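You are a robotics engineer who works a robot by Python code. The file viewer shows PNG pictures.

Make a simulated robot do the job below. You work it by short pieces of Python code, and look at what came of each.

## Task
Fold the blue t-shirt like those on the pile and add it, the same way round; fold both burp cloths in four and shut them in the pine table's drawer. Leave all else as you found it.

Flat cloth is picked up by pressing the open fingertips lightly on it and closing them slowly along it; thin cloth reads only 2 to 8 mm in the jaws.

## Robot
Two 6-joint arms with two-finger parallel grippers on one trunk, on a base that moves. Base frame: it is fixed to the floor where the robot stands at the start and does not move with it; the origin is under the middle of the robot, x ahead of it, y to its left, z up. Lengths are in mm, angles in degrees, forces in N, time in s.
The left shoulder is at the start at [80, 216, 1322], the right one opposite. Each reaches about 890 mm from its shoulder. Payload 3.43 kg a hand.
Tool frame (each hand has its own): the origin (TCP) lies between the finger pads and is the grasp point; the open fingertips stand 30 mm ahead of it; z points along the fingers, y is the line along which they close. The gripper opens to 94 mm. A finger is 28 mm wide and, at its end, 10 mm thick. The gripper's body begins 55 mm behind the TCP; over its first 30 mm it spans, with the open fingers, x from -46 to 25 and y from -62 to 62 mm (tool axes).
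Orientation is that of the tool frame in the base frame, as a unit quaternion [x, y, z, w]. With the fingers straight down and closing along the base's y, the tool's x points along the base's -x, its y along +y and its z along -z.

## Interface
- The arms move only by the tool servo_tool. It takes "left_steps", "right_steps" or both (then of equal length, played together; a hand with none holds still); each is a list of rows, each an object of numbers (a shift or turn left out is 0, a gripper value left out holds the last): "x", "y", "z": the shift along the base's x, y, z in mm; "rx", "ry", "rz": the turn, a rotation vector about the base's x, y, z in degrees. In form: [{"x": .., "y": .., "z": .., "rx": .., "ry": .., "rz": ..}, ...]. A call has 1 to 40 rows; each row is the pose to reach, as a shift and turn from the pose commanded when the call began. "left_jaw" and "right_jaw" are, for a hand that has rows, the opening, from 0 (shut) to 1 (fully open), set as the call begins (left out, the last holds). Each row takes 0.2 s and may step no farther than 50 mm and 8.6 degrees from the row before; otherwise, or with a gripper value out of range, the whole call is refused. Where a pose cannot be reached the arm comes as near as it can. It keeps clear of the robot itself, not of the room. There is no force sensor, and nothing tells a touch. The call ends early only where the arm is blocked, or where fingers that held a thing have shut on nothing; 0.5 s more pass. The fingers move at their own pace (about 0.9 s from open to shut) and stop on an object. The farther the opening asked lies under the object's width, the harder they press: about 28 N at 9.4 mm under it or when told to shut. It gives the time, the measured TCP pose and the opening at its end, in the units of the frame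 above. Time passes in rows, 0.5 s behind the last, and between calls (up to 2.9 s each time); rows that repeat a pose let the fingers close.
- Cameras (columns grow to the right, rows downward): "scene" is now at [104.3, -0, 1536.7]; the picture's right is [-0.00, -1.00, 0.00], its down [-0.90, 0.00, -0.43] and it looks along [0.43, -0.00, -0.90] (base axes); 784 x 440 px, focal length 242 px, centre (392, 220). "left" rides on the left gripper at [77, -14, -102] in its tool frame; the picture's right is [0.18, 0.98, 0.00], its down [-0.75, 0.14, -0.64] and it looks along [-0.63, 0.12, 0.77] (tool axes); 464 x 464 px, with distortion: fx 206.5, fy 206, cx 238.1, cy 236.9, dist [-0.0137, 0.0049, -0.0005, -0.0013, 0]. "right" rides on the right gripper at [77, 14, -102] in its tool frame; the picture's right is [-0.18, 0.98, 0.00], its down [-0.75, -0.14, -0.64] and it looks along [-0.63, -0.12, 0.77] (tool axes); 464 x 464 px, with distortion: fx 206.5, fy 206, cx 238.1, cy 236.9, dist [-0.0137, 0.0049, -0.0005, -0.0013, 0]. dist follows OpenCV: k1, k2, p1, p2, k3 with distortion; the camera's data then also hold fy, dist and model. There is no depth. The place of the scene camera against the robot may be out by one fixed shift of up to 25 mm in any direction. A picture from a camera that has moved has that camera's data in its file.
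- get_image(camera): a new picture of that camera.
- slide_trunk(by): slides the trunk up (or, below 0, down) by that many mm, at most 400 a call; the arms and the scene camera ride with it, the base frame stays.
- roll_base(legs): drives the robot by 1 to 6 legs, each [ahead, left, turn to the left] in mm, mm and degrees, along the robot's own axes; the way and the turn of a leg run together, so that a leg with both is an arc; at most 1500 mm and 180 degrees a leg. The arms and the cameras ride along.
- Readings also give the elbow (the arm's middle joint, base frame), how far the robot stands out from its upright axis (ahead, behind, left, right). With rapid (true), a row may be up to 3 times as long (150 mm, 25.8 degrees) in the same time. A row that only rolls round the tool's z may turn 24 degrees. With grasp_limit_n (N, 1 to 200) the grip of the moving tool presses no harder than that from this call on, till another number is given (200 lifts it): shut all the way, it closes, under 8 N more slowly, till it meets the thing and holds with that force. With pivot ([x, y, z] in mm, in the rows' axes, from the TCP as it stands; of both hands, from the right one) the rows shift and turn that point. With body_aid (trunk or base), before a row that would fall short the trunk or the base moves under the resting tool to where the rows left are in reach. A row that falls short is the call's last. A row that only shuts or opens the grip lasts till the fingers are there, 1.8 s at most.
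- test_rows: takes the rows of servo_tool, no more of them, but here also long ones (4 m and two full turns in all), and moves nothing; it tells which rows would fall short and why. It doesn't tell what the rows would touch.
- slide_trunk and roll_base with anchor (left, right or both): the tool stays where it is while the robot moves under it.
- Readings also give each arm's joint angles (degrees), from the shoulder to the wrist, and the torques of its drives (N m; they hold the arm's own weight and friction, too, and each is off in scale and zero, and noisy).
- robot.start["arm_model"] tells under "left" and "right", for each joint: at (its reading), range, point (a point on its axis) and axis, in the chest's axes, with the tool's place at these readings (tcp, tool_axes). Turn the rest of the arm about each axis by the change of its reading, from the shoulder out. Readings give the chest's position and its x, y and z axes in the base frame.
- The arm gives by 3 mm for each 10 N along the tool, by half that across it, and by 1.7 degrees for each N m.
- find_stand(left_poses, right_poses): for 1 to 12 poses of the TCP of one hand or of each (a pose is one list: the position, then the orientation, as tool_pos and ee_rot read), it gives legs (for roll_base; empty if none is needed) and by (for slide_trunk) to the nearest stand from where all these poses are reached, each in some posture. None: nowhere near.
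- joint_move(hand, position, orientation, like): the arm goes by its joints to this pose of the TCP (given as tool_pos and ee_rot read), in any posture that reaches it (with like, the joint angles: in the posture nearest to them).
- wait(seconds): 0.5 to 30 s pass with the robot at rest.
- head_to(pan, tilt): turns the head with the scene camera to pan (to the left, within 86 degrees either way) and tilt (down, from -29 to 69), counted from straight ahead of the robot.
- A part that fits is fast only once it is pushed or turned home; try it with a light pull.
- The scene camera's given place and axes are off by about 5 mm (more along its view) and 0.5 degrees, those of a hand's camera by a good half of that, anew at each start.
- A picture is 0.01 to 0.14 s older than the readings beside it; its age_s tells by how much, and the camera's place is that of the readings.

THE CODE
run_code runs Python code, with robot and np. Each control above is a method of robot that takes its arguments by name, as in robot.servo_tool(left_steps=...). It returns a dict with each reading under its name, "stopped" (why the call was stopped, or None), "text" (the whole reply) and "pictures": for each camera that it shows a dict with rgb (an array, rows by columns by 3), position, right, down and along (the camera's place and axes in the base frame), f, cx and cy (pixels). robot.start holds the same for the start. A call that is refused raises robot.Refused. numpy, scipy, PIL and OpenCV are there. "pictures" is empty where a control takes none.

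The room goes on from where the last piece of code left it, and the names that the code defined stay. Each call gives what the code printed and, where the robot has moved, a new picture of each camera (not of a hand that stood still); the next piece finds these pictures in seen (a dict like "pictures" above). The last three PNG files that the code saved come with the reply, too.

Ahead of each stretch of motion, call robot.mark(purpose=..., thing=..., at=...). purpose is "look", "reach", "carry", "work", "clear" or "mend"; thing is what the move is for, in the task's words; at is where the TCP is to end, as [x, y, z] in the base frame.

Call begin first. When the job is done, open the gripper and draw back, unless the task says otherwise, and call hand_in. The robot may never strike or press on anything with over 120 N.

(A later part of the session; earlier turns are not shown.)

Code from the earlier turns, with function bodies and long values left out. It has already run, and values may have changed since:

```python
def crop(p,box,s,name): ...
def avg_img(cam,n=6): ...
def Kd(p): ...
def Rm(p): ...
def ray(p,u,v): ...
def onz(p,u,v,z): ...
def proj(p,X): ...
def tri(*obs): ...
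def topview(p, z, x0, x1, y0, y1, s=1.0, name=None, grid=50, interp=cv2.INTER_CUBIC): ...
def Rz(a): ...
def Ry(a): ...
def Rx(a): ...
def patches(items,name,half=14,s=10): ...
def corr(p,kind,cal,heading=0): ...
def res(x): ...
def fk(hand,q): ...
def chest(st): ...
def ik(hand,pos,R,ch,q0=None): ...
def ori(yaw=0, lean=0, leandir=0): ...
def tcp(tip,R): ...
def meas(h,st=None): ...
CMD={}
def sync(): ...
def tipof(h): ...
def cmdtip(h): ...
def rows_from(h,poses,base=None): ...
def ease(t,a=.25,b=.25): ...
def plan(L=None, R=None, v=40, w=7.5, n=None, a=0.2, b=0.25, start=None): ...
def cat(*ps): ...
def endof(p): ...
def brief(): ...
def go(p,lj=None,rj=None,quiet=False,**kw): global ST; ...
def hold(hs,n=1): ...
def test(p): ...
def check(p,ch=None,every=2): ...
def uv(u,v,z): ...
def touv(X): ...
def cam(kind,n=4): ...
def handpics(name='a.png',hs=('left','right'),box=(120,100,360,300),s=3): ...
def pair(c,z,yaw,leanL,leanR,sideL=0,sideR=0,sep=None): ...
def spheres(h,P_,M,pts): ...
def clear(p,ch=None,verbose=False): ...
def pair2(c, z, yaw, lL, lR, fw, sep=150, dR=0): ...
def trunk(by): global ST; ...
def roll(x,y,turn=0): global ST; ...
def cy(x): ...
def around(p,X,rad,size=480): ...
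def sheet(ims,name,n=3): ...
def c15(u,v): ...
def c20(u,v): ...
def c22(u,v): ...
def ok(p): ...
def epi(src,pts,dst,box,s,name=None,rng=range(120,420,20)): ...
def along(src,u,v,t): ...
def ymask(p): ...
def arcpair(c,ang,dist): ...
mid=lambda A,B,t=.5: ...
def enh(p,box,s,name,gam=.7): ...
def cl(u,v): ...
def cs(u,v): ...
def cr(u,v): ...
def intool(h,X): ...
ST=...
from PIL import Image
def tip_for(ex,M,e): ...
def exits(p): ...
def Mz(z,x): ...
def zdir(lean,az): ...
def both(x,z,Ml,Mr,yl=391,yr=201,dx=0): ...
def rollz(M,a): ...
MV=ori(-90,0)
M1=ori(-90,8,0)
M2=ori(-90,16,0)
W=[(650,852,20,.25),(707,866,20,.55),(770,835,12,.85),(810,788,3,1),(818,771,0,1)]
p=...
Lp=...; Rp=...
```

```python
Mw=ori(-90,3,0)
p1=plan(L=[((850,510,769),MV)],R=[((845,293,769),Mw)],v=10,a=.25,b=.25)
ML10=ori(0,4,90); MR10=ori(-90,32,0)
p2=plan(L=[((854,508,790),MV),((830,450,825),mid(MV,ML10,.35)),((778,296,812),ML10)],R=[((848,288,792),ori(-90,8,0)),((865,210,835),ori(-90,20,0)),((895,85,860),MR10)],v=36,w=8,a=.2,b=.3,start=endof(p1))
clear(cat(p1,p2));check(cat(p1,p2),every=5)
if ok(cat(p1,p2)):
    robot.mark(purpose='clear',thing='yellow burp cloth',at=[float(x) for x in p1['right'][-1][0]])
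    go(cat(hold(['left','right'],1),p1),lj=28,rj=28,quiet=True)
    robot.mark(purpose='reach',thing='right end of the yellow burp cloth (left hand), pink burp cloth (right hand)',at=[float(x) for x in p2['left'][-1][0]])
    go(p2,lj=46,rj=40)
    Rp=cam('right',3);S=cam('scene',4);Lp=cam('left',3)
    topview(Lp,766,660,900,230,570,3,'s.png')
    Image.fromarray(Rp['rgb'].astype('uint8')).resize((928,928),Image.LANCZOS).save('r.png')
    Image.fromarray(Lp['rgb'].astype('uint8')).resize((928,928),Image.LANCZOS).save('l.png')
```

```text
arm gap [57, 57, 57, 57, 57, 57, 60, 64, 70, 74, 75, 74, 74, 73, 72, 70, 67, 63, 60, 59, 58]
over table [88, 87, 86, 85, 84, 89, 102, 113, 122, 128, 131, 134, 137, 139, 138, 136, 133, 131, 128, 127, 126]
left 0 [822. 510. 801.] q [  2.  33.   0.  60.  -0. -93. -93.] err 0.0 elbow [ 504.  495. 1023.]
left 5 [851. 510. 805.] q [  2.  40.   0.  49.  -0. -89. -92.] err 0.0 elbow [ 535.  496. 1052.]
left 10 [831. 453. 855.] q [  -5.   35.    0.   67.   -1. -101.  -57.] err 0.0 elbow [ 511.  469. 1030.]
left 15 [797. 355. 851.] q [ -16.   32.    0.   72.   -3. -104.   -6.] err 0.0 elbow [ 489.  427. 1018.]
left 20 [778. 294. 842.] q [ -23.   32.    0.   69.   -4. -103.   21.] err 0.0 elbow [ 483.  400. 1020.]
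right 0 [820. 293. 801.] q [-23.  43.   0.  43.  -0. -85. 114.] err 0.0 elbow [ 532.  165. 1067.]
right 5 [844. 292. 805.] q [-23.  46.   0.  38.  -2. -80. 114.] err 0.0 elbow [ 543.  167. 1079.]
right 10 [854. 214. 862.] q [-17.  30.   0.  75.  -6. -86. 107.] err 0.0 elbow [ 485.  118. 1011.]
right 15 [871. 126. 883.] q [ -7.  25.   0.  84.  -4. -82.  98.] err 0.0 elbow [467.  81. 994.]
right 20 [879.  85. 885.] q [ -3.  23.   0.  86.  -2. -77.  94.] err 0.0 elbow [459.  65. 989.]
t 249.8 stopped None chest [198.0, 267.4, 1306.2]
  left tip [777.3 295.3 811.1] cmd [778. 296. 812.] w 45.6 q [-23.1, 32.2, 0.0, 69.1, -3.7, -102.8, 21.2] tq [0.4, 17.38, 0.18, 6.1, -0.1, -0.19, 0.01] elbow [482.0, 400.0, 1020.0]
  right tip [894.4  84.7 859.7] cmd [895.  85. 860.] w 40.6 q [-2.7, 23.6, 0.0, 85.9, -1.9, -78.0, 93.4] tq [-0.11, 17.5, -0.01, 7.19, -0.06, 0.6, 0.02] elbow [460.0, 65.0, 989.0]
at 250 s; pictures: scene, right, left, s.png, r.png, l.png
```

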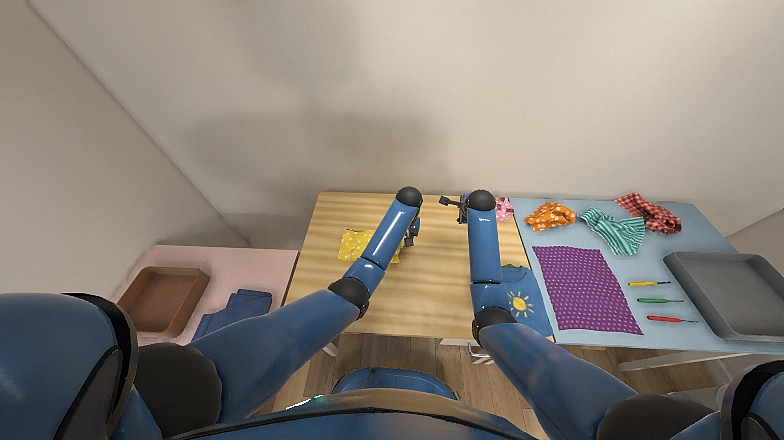

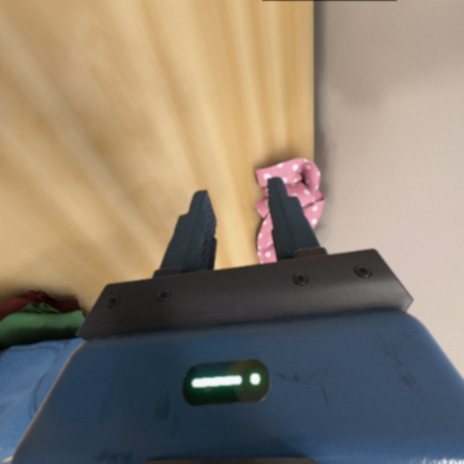

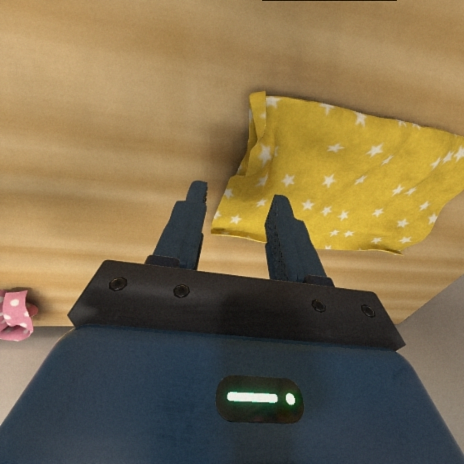

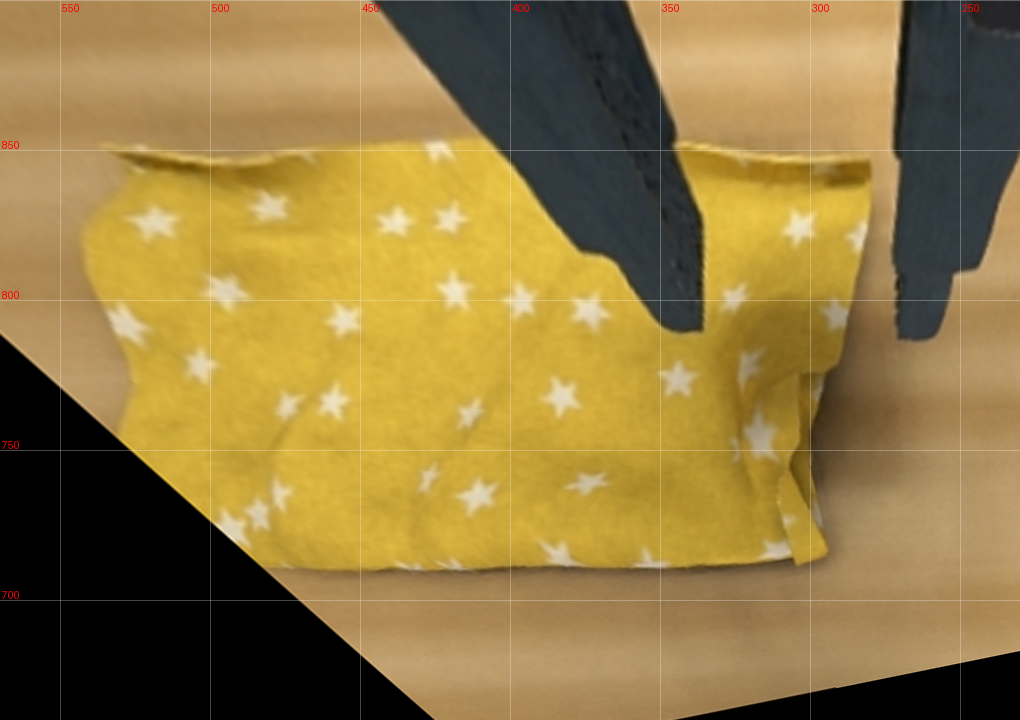

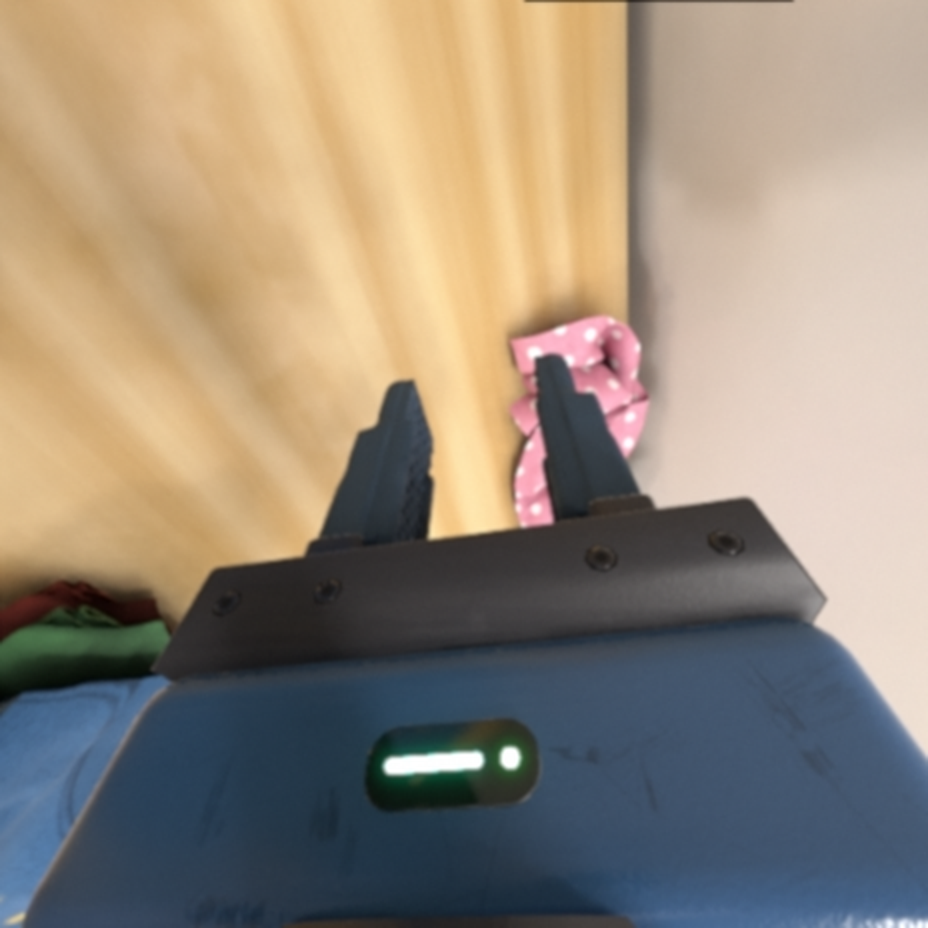

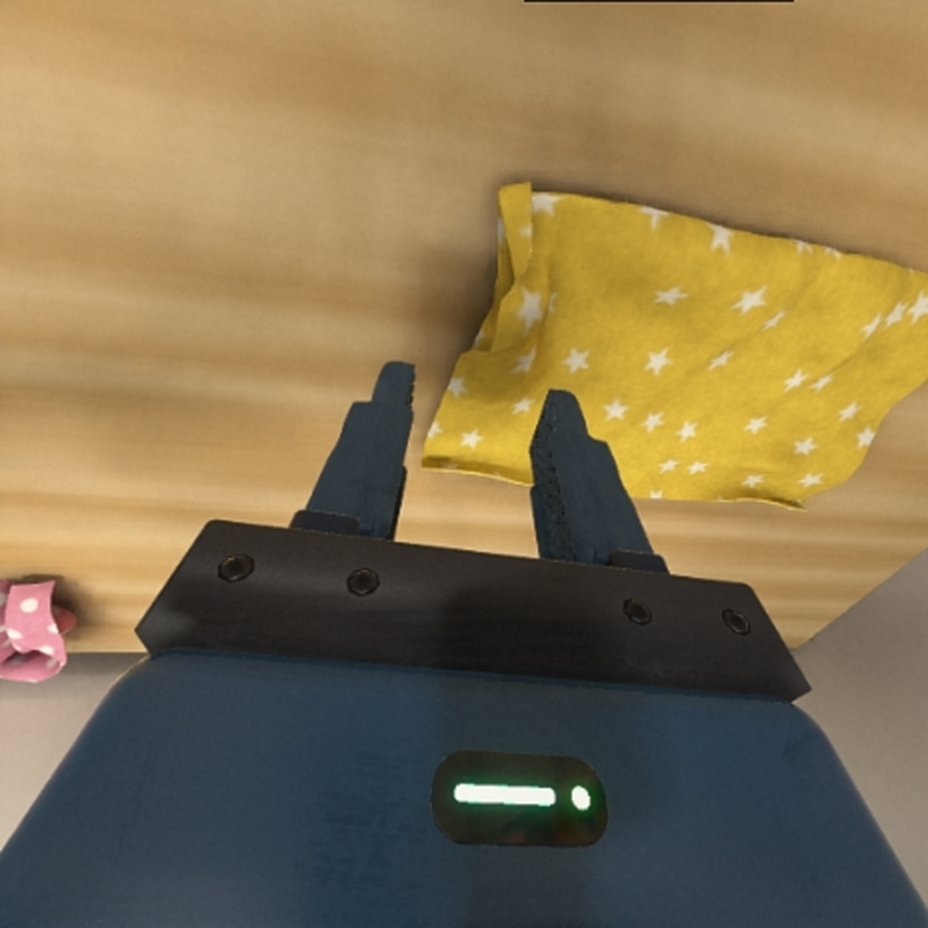

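```python
g=np.array([781,305,761.0])
p=plan(L=[(g+[0,-2,18],ML10),(g,ML10)],v=18,a=.3,b=.45)
if ok(p):
    robot.mark(purpose='reach',thing='right end of the yellow burp cloth',at=[float(x) for x in p['left'][-1][0]])
    go(p,lj=46)
    L1=cam('left',2);enh(L1,(130,110,350,280),4,'l0.png')
    go(hold(['left'],4),lj=0,grasp_limit_n=25)
    Lp=cam('left',3);S=cam('scene',4)
    Image.fromarray(Lp['rgb'].astype('uint8')).resize((928,928),Image.LANCZOS).save('l.png')
    topview(S,766,660,900,230,570,3,'s.png')
```

```text
t 251.2 stopped None chest [197.0, 267.5, 1306.3]
  left tip [780.3 304.4 762. ] cmd [781. 305. 761.] w 45.6 q [-22.1, 32.1, 0.0, 60.5, -3.4, -93.8, 20.7] tq [1.06, 16.25, 0.67, 4.63, -0.12, -0.08, 0.01] elbow [483.0, 404.0, 1019.0]
  right tip [893.7  84.8 860.3] cmd [895.  85. 860.] w 40.6 q [-2.7, 23.6, 0.0, 85.9, -1.9, -78.0, 93.5] tq [-0.07, 16.74, -0.02, 7.27, -0.04, 0.6, 0.02] elbow [460.0, 65.0, 989.0]
t 253.3 stopped None chest [197.7, 267.4, 1306.2]
  left tip [780.6 304.7 761.8] cmd [781. 305. 761.] w 4.3 q [-22.2, 31.7, 0.0, 61.1, -3.8, -93.8, 20.8] tq [0.35, 15.23, 0.52, 4.79, 0.13, -0.23, -0.04] elbow [481.0, 404.0, 1018.0]
  right tip [894.2  84.7 859.8] cmd [895.  85. 860.] w 40.6 q [-2.7, 23.6, 0.0, 85.9, -1.9, -78.0, 93.5] tq [-0.13, 16.94, 0.14, 7.52, -0.03, 0.54, 0.01] elbow [460.0, 65.0, 989.0]
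at 253 s; pictures: scene, left, l0.png, l.png, s.png
```

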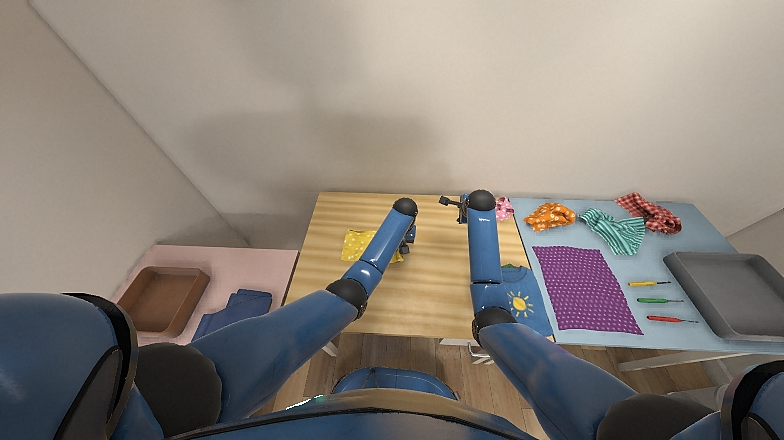

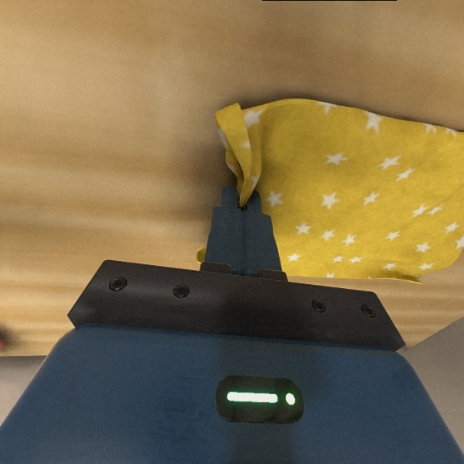

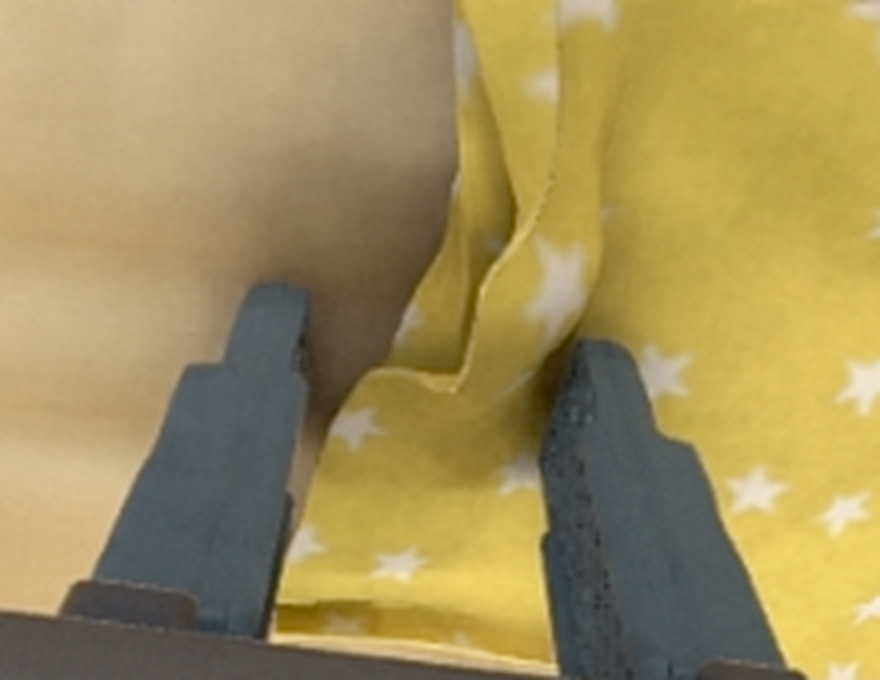

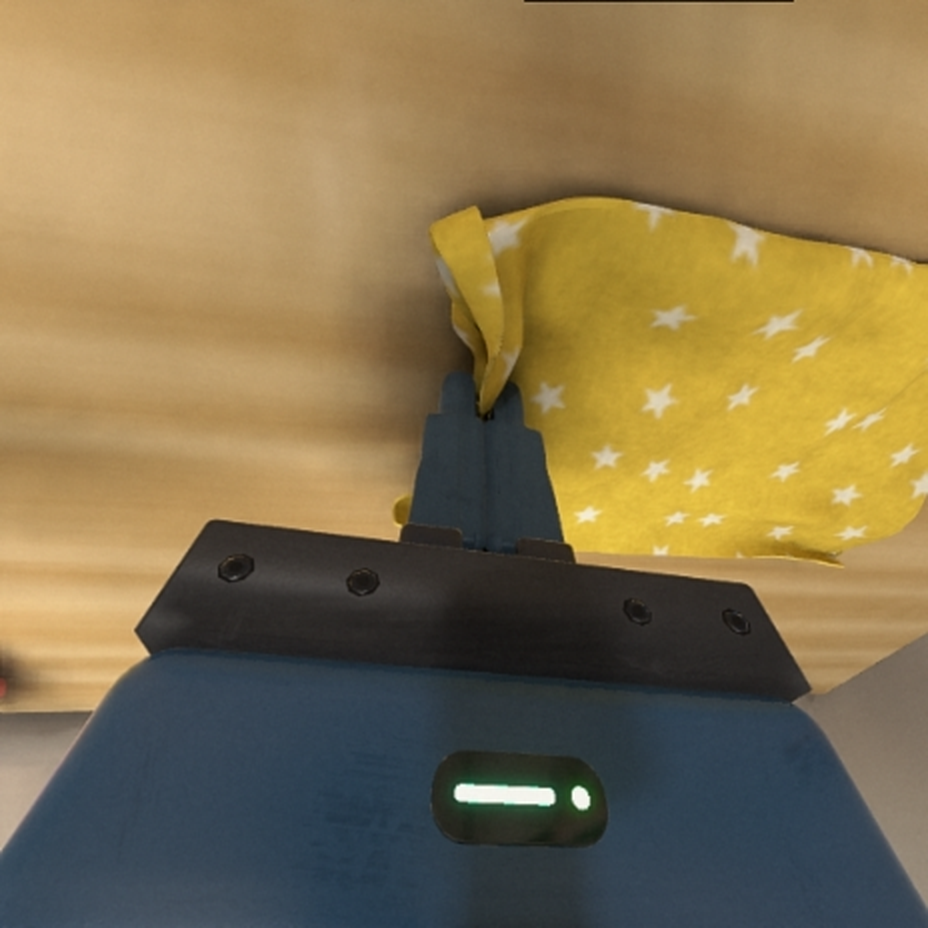

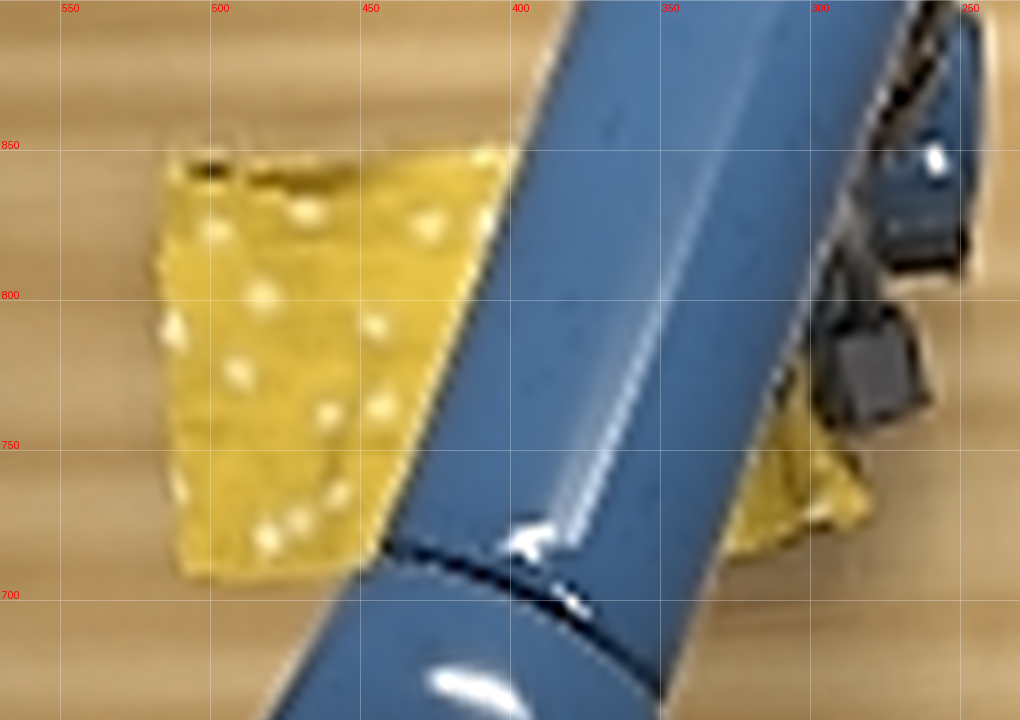

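```python
W=[(322,800,2),(362,838,-6),(410,844,-16),(455,815,-27),(484,782,-34)]
p=plan(L=[((780,y,z),ori(0,abs(l),90 if l>0 else -90)) for y,z,l in W],v=22,a=.2,b=.35)
check(p,every=4)
if ok(p):
    robot.mark(purpose='work',thing='yellow burp cloth: second fold',at=[float(x) for x in p['left'][-1][0]])
    go(p)
    Lp=cam('left',3);S=cam('scene',4)
    Image.fromarray(Lp['rgb'].astype('uint8')).resize((928,928),Image.LANCZOS).save('l.png')
    topview(S,768,660,900,330,570,4,'s.png')
```

```text
left 0 [781. 304. 794.] q [-22.  32.   0.  61.  -4. -94.  21.] err 0.0 elbow [ 483.  404. 1019.]
left 4 [780. 339. 852.] q [ -16.   29.    0.   76.    2. -105.   16.] err 0.0 elbow [ 475.  429. 1008.]
left 8 [780. 418. 873.] q [  -2.   26.    0.   83.   17. -108.    7.] err 0.0 elbow [468. 481. 999.]
left 12 [780. 482. 829.] q [  10.   27.    0.   71.   30. -102.   -6.] err 0.0 elbow [ 466.  522. 1000.]
left 16 [780. 501. 807.] q [ 14.  28.   0.  63.  33. -99. -11.] err 0.0 elbow [ 472.  536. 1005.]
t 257.3 stopped None chest [198.1, 267.5, 1306.2]
  left tip [779.8 483.  781.1] cmd [780. 484. 782.] w 3.5 q [13.4, 27.7, 0.0, 64.2, 33.3, -99.1, -11.2] tq [0.56, 16.81, -0.12, 6.06, 0.75, -0.19, 0.04] elbow [469.0, 535.0, 1003.0]
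  right tip [894.4  84.7 859.6] cmd [895.  85. 860.] w 40.6 q [-2.7, 23.6, 0.0, 85.9, -1.9, -78.0, 93.5] tq [-0.04, 17.1, 0.02, 7.6, -0.04, 0.59, 0.02] elbow [460.0, 65.0, 989.0]
at 257 s; pictures: scene, left, l.png, s.png
```

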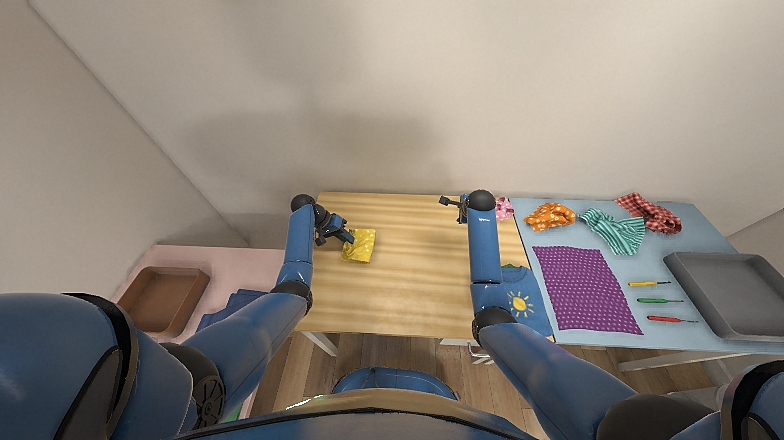

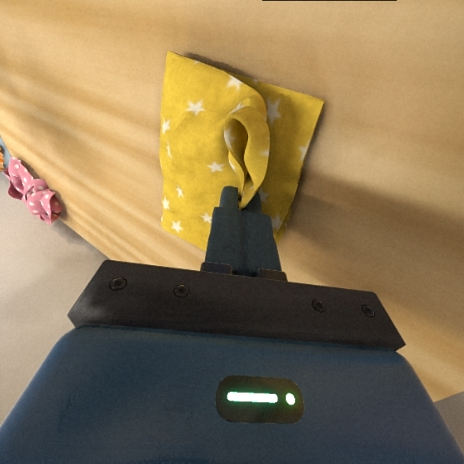

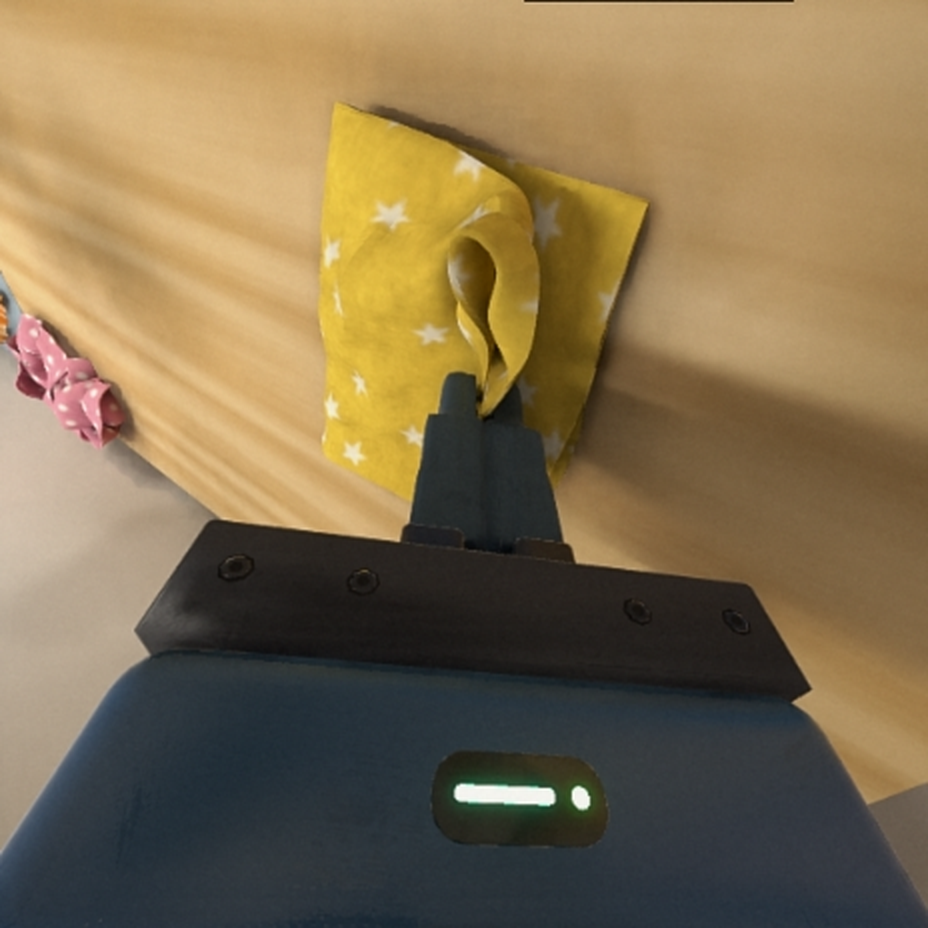

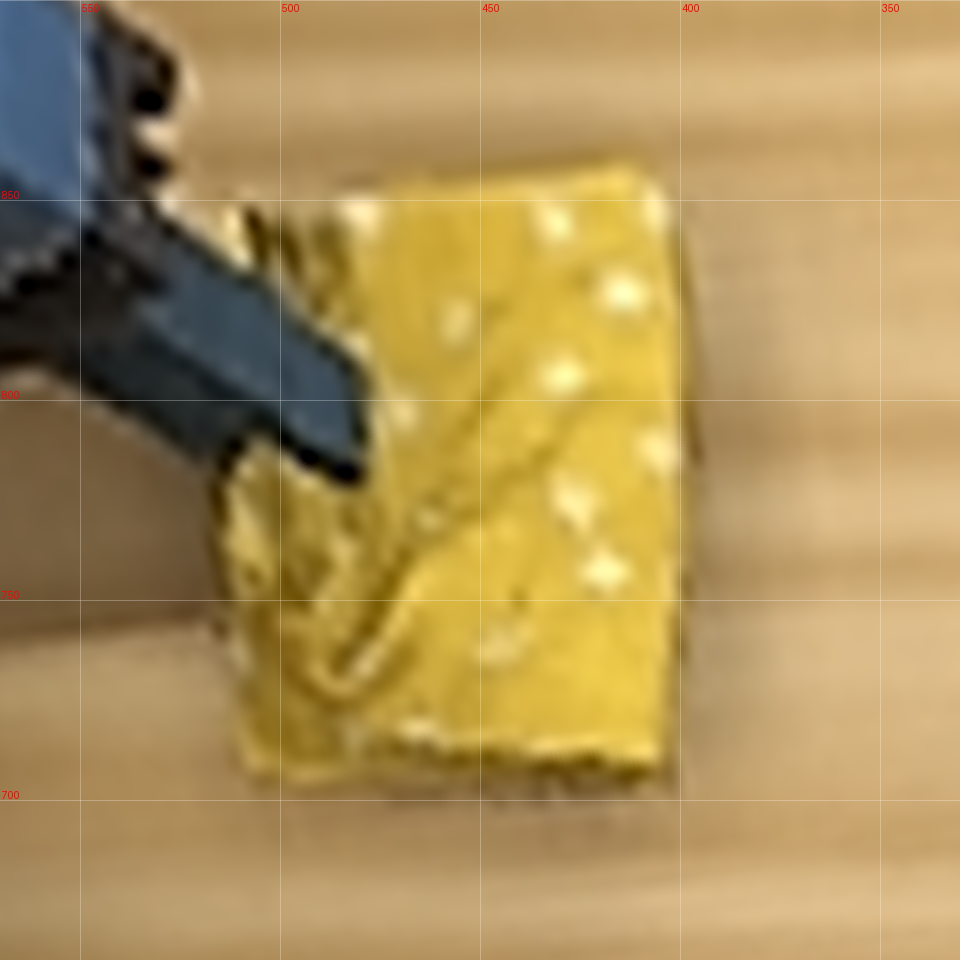

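```python
p1=plan(L=[((778,502,778),ori(0,20,-90)),((774,528,772.5),ori(0,5,-90))],v=10,w=5,a=.25,b=.2)
p2=plan(L=[((774,532,790),ori(0,5,-90)),((770,500,835),ori(0,6,-30))],v=26,a=.3,b=.35,start=endof(p1))
if ok(cat(p1,p2)):
    robot.mark(purpose='clear',thing='yellow burp cloth',at=[float(x) for x in p2['left'][-1][0]])
    go(cat(hold(['left'],1),p1,p2),lj=28)
    Lp=cam('left',3);S=cam('scene',4)
    Image.fromarray(Lp['rgb'].astype('uint8')).resize((928,928),Image.LANCZOS).save('l.png')
    topview(S,768,660,900,330,570,4,'s.png')
```

```text
t 260.9 stopped None chest [198.1, 267.3, 1306.2]
  left tip [769.3 499.3 834.7] cmd [770. 500. 835.] w 27.7 q [2.3, 21.4, 0.0, 90.9, 3.5, -107.2, -2.4] tq [0.62, 14.95, 0.62, 5.62, 0.21, -0.04, 0.04] elbow [440.0, 494.0, 982.0]
  right tip [894.4  84.6 859.6] cmd [895.  85. 860.] w 40.6 q [-2.7, 23.6, 0.0, 85.9, -1.9, -78.0, 93.5] tq [-0.22, 17.09, 0.09, 7.63, 0.02, 0.57, -0.01] elbow [460.0, 65.0, 989.0]
at 261 s; pictures: scene, left, l.png, s.png
```

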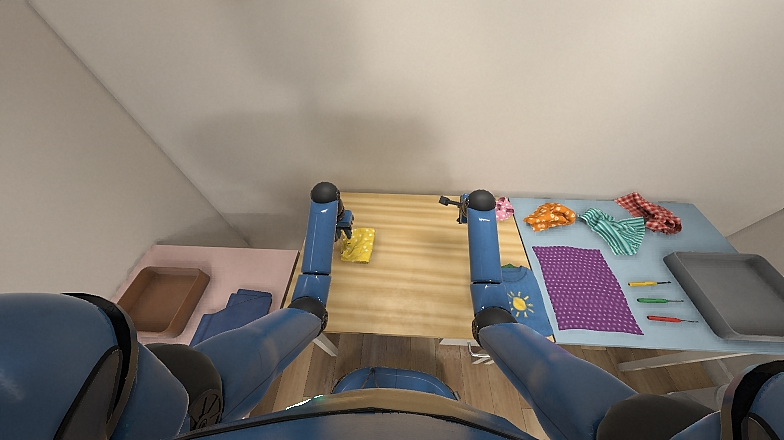

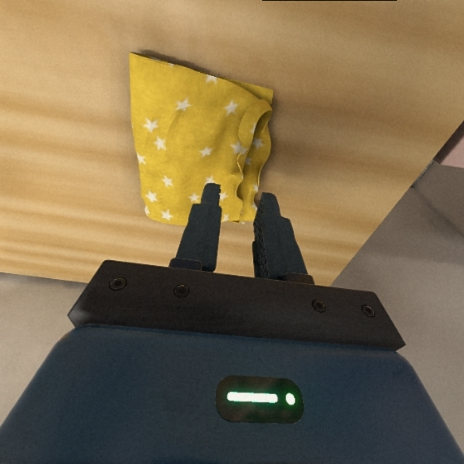

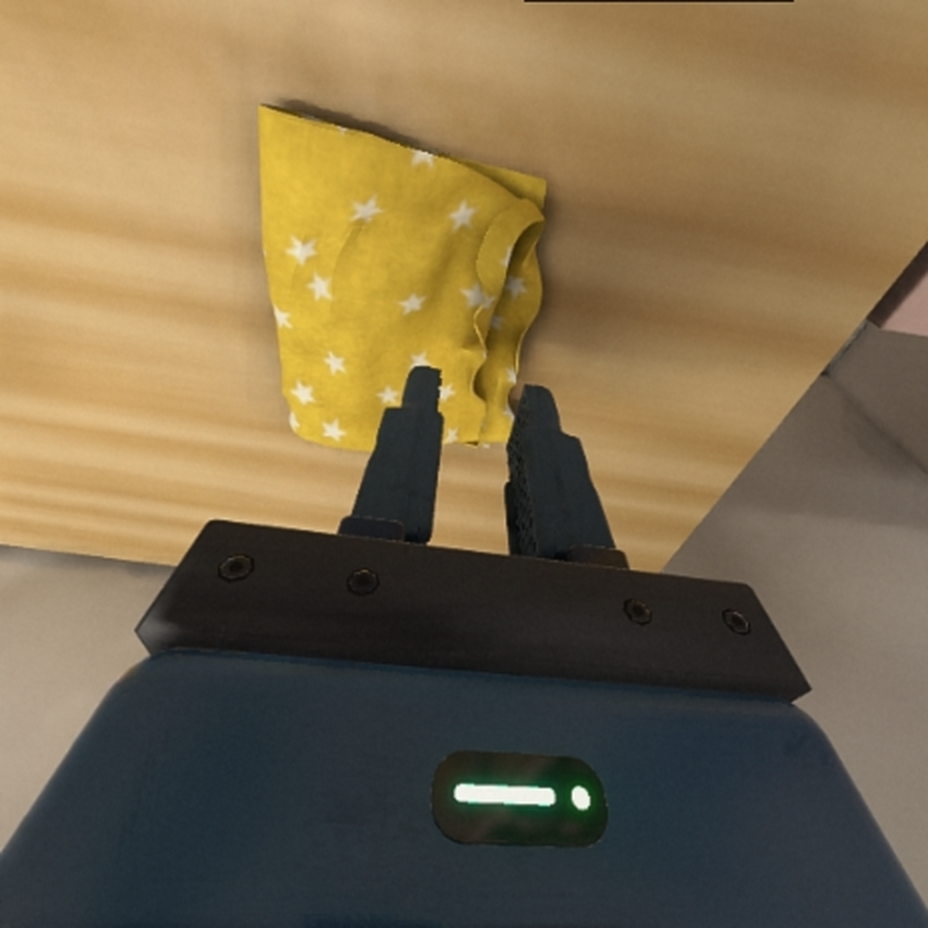

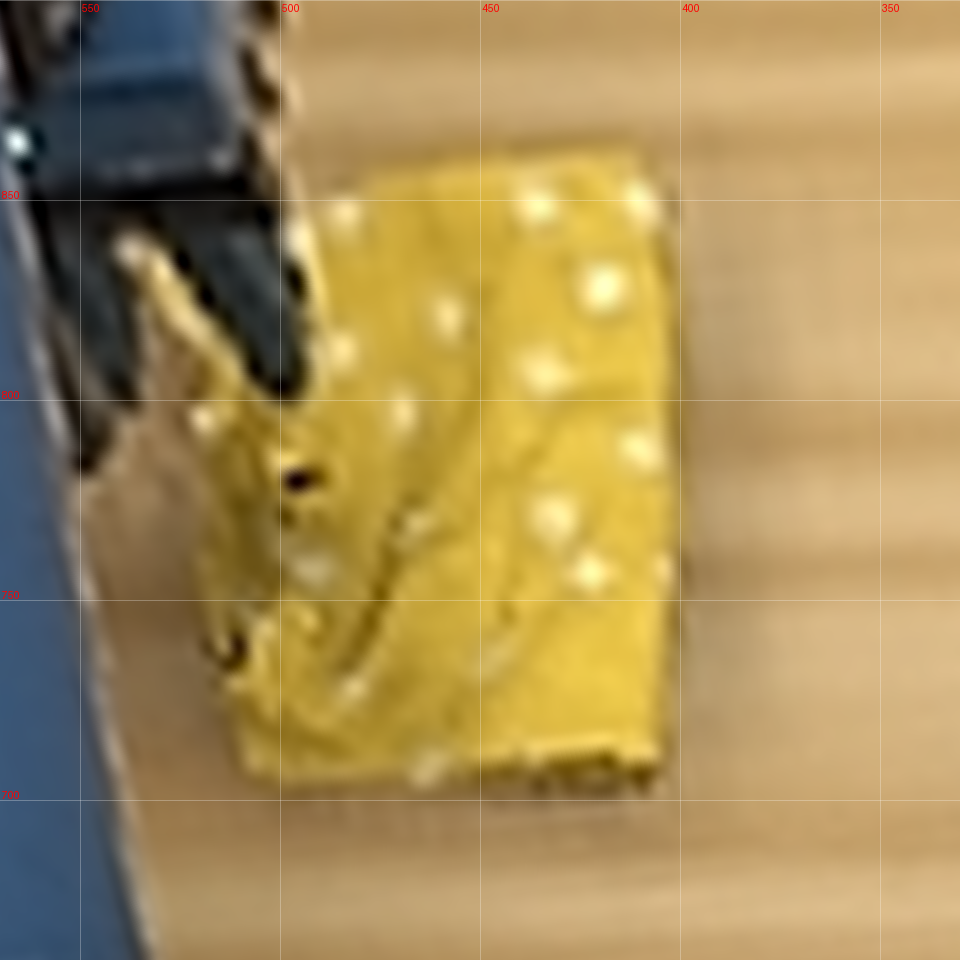

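```python
enh(Lp,(200,70,300,240),6,'l.png');enh(S,(330,218,385,273),16,'s.png')
Rp=cam('right',3);print(proj(Rp,np.array([780,480,770.])))
for uv in [(270,108),(240,130),(239,160),(258,183)]:
    print(uv,[np.round(onz(Lp,*uv,z)).astype(int).tolist()+np.round(proj(S,onz(Lp,*uv,z)),1).tolist() for z in (770,780,790,800)])
```

```text
[[3371.1 4782.4]]
(270, 108) [[720, 511, 770, [340.5, 255.9]], [718, 510, 780, [340.2, 255.1]], [716, 509, 790, [339.9, 254.2]], [714, 508, 800, [339.5, 253.4]]]
(240, 130) [[741, 491, 770, [347.2, 251.6]], [738, 491, 780, [346.6, 250.9]], [735, 491, 790, [346.0, 250.3]], [732, 491, 800, [345.3, 249.6]]]
(239, 160) [[767, 495, 770, [347.7, 245.5]], [763, 495, 780, [347.1, 245.1]], [758, 494, 790, [346.4, 244.8]], [754, 494, 800, [345.8, 244.4]]]
(258, 183) [[787, 518, 770, [342.8, 240.7]], [781, 517, 780, [342.4, 240.5]], [776, 515, 790, [342.0, 240.3]], [770, 514, 800, [341.6, 240.1]]]
at 261 s; pictures: l.png, s.png
```

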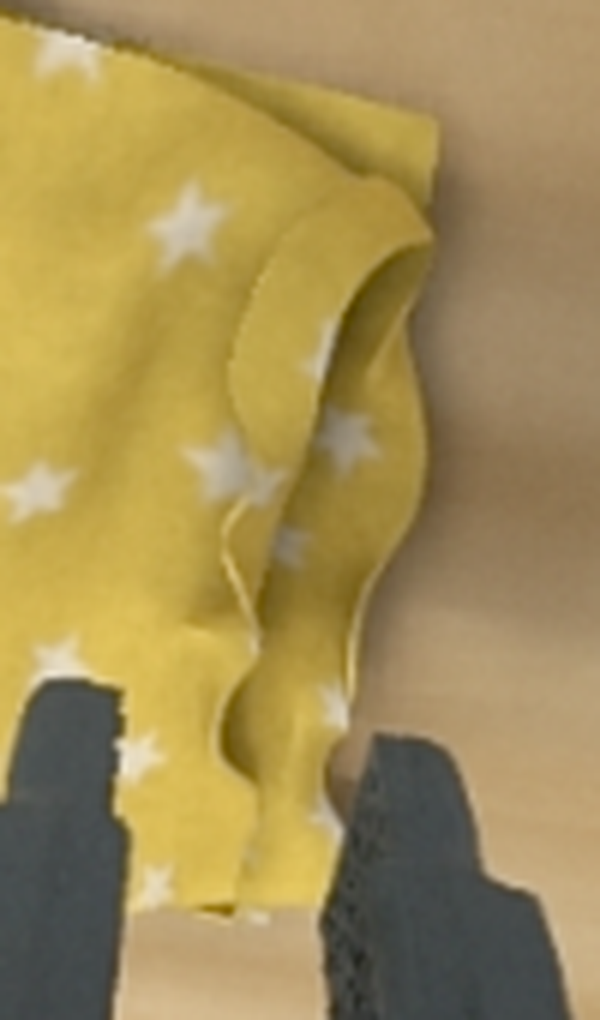

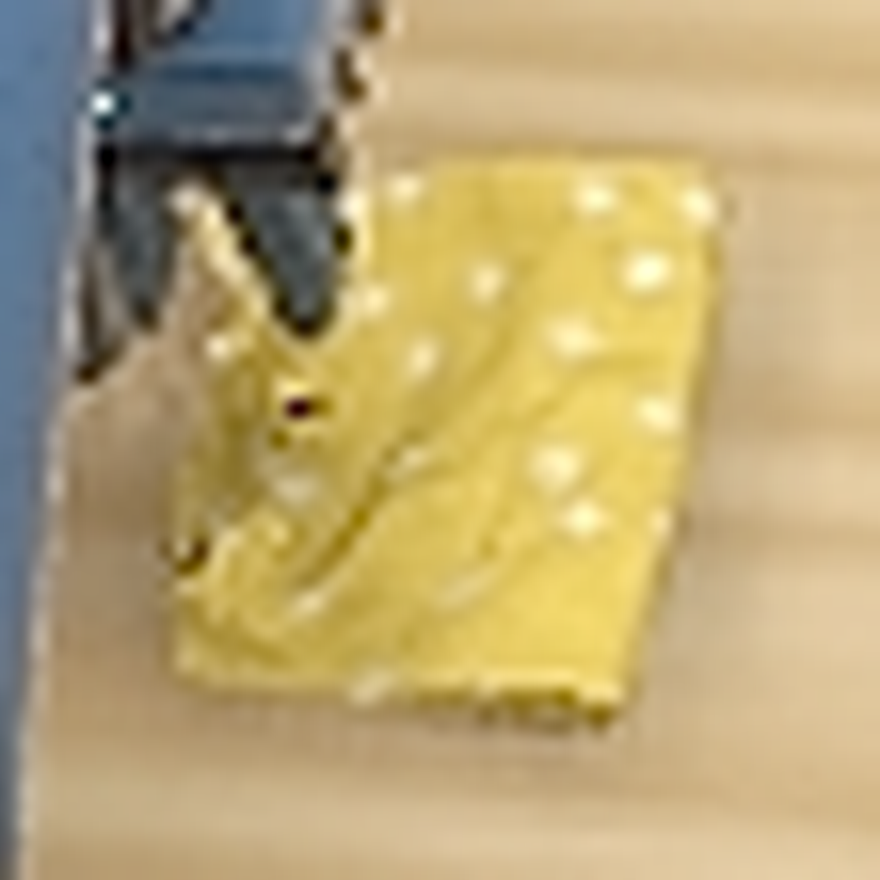

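```python
p1=plan(L=[((764,462,800),ori(-70,0)),((762,460,774),MV)],v=26,w=8.3,a=.15,b=.15)
p2=plan(L=[((762,496,771),MV),((762,505,768.5),MV)],v=12,a=.2,b=.3,start=endof(p1))
p3=plan(L=[((762,508,790),MV),((750,480,830),ori(-90,12,-20))],v=26,a=.3,b=.35,start=endof(p2))
p2=cat(p2,{'left':[p2['left'][-1]]*2})
if ok(cat(p1,p2,p3)):
    robot.mark(purpose='work',thing='yellow burp cloth: stroke its top edge flat',at=[float(x) for x in p2['left'][-1][0]])
    go(cat(p1,p2),lj=50)
    robot.mark(purpose='clear',thing='yellow burp cloth',at=[float(x) for x in p3['left'][-1][0]])
    go(p3)
    Lp=cam('left',3);S=cam('scene',4)
    Image.fromarray(Lp['rgb'].astype('uint8')).resize((928,928),Image.LANCZOS).save('l.png')
    topview(S,768,660,900,330,570,4,'s.png')
```

```text
t 265.3 stopped None chest [198.0, 267.4, 1306.2]
  left tip [761.3 504.2 767.8] cmd [762.  505.  768.5] w 49.5 q [1.5, 21.9, 0.0, 78.1, 0.2, -100.4, -92.6] tq [0.59, 15.25, 0.71, 5.76, -0.18, -0.03, 0.04] elbow [443.0, 492.0, 984.0]
  right tip [894.3  84.6 859.7] cmd [895.  85. 860.] w 40.6 q [-2.7, 23.6, 0.0, 85.9, -1.9, -78.0, 93.5] tq [-0.02, 17.03, 0.09, 7.51, -0.04, 0.55, 0.01] elbow [460.0, 65.0, 989.0]
t 266.7 stopped None chest [198.3, 267.5, 1306.2]
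  left tip [749.2 479.2 829.1] cmd [750. 480. 830.] w 49.5 q [0.7, 14.1, 0.0, 99.9, 4.7, -102.8, -90.3] tq [0.48, 12.77, 0.03, 6.27, 0.08, 0.27, 0.04] elbow [398.0, 488.0, 964.0]
  right tip [894.5  84.7 859.6] cmd [895.  85. 860.] w 40.6 q [-2.7, 23.6, 0.0, 85.9, -1.9, -78.0, 93.5] tq [-0.16, 16.92, 0.01, 7.48, -0.03, 0.56, 0.01] elbow [460.0, 65.0, 989.0]
at 267 s; pictures: scene, left, l.png, s.png
```

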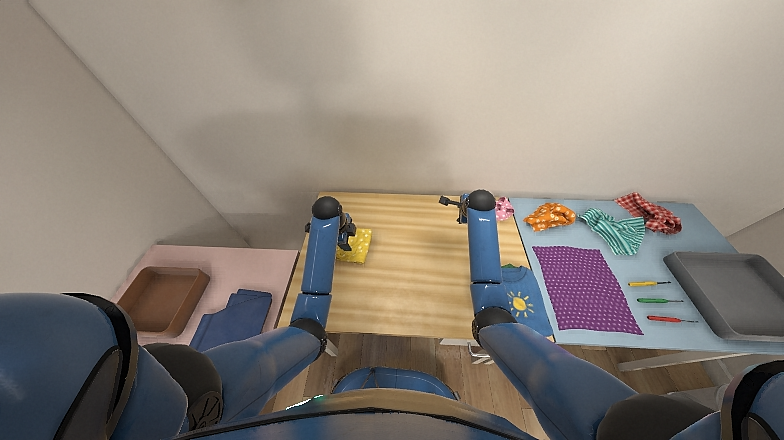

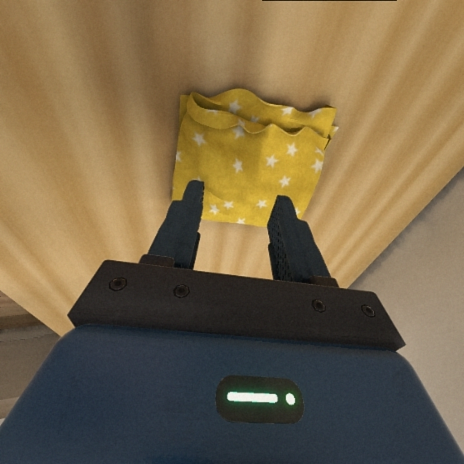

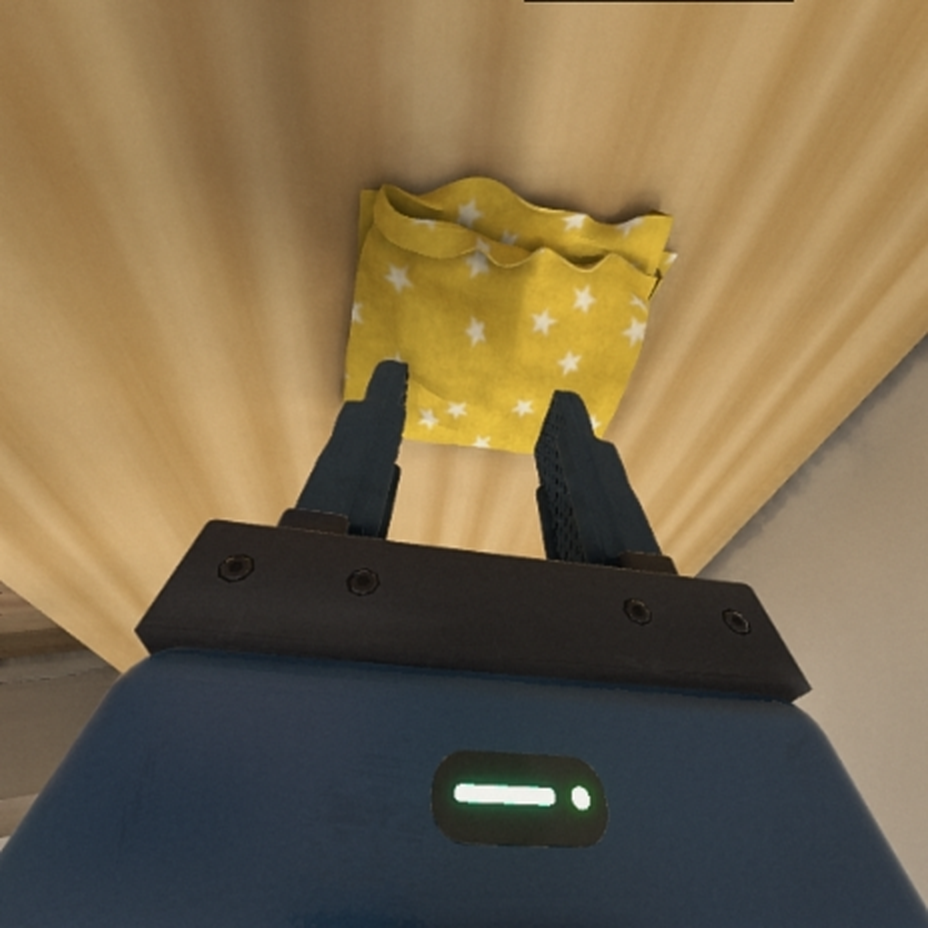

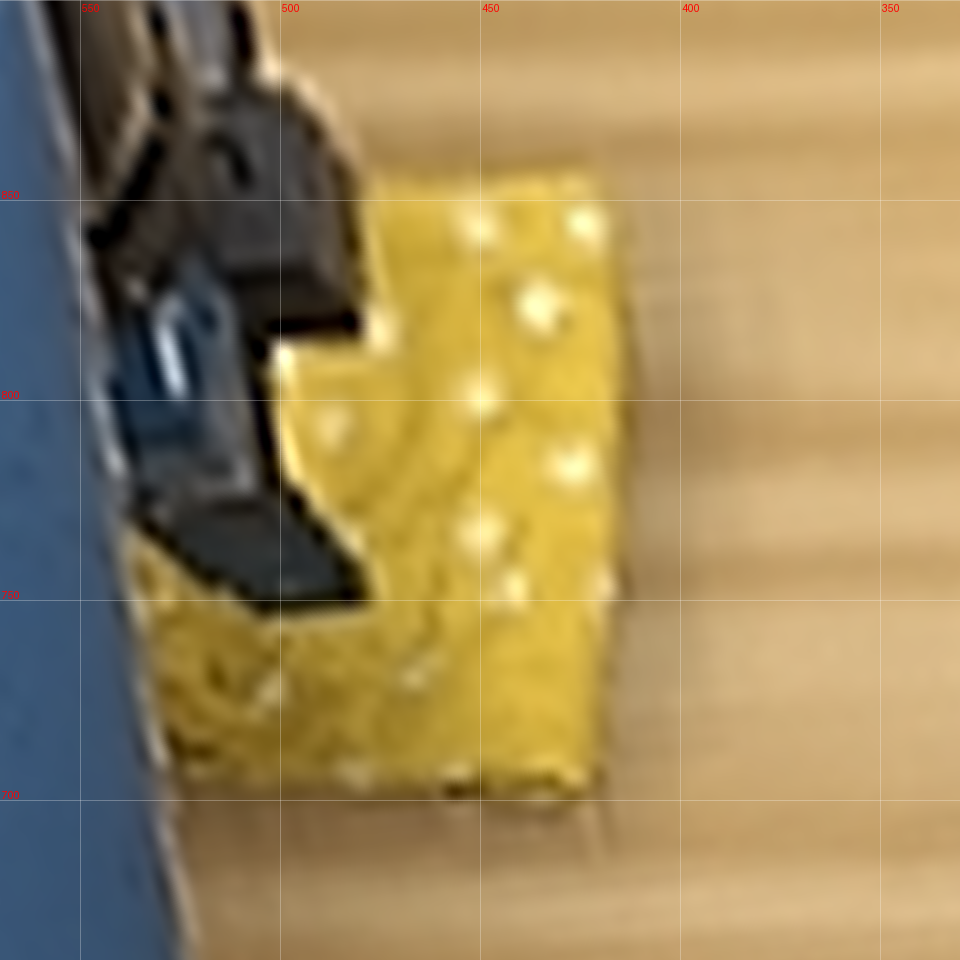

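```python
print(ST['trunk travel left (down, up)'],ST['stands out'])
Rp=cam('right',5);S=cam('scene',5)
RPa=Rp
enh(Rp,(235,145,345,275),8,'r.png');enh(S,(450,180,530,235),12,'s.png')
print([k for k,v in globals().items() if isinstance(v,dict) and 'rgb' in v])
for X in [(974,-6,784),(965,56,773)]: print(proj(Rp,np.array(X,float)))
```

```text
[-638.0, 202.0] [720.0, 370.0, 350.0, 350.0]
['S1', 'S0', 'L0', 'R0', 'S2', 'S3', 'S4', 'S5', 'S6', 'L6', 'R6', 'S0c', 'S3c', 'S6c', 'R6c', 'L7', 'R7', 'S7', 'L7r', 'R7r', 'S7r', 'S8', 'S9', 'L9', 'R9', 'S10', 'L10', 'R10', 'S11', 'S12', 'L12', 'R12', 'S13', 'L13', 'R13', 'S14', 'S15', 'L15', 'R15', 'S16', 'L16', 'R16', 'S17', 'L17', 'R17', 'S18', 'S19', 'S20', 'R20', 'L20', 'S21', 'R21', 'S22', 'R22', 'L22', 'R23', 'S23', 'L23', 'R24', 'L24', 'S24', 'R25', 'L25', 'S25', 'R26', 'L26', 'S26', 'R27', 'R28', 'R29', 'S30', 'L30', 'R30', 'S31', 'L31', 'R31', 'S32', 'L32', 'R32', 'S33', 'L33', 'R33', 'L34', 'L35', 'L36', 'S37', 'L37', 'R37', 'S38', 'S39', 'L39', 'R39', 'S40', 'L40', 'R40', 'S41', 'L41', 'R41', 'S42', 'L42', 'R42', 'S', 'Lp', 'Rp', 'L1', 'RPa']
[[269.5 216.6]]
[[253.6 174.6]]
at 267 s; pictures: r.png, s.png
```

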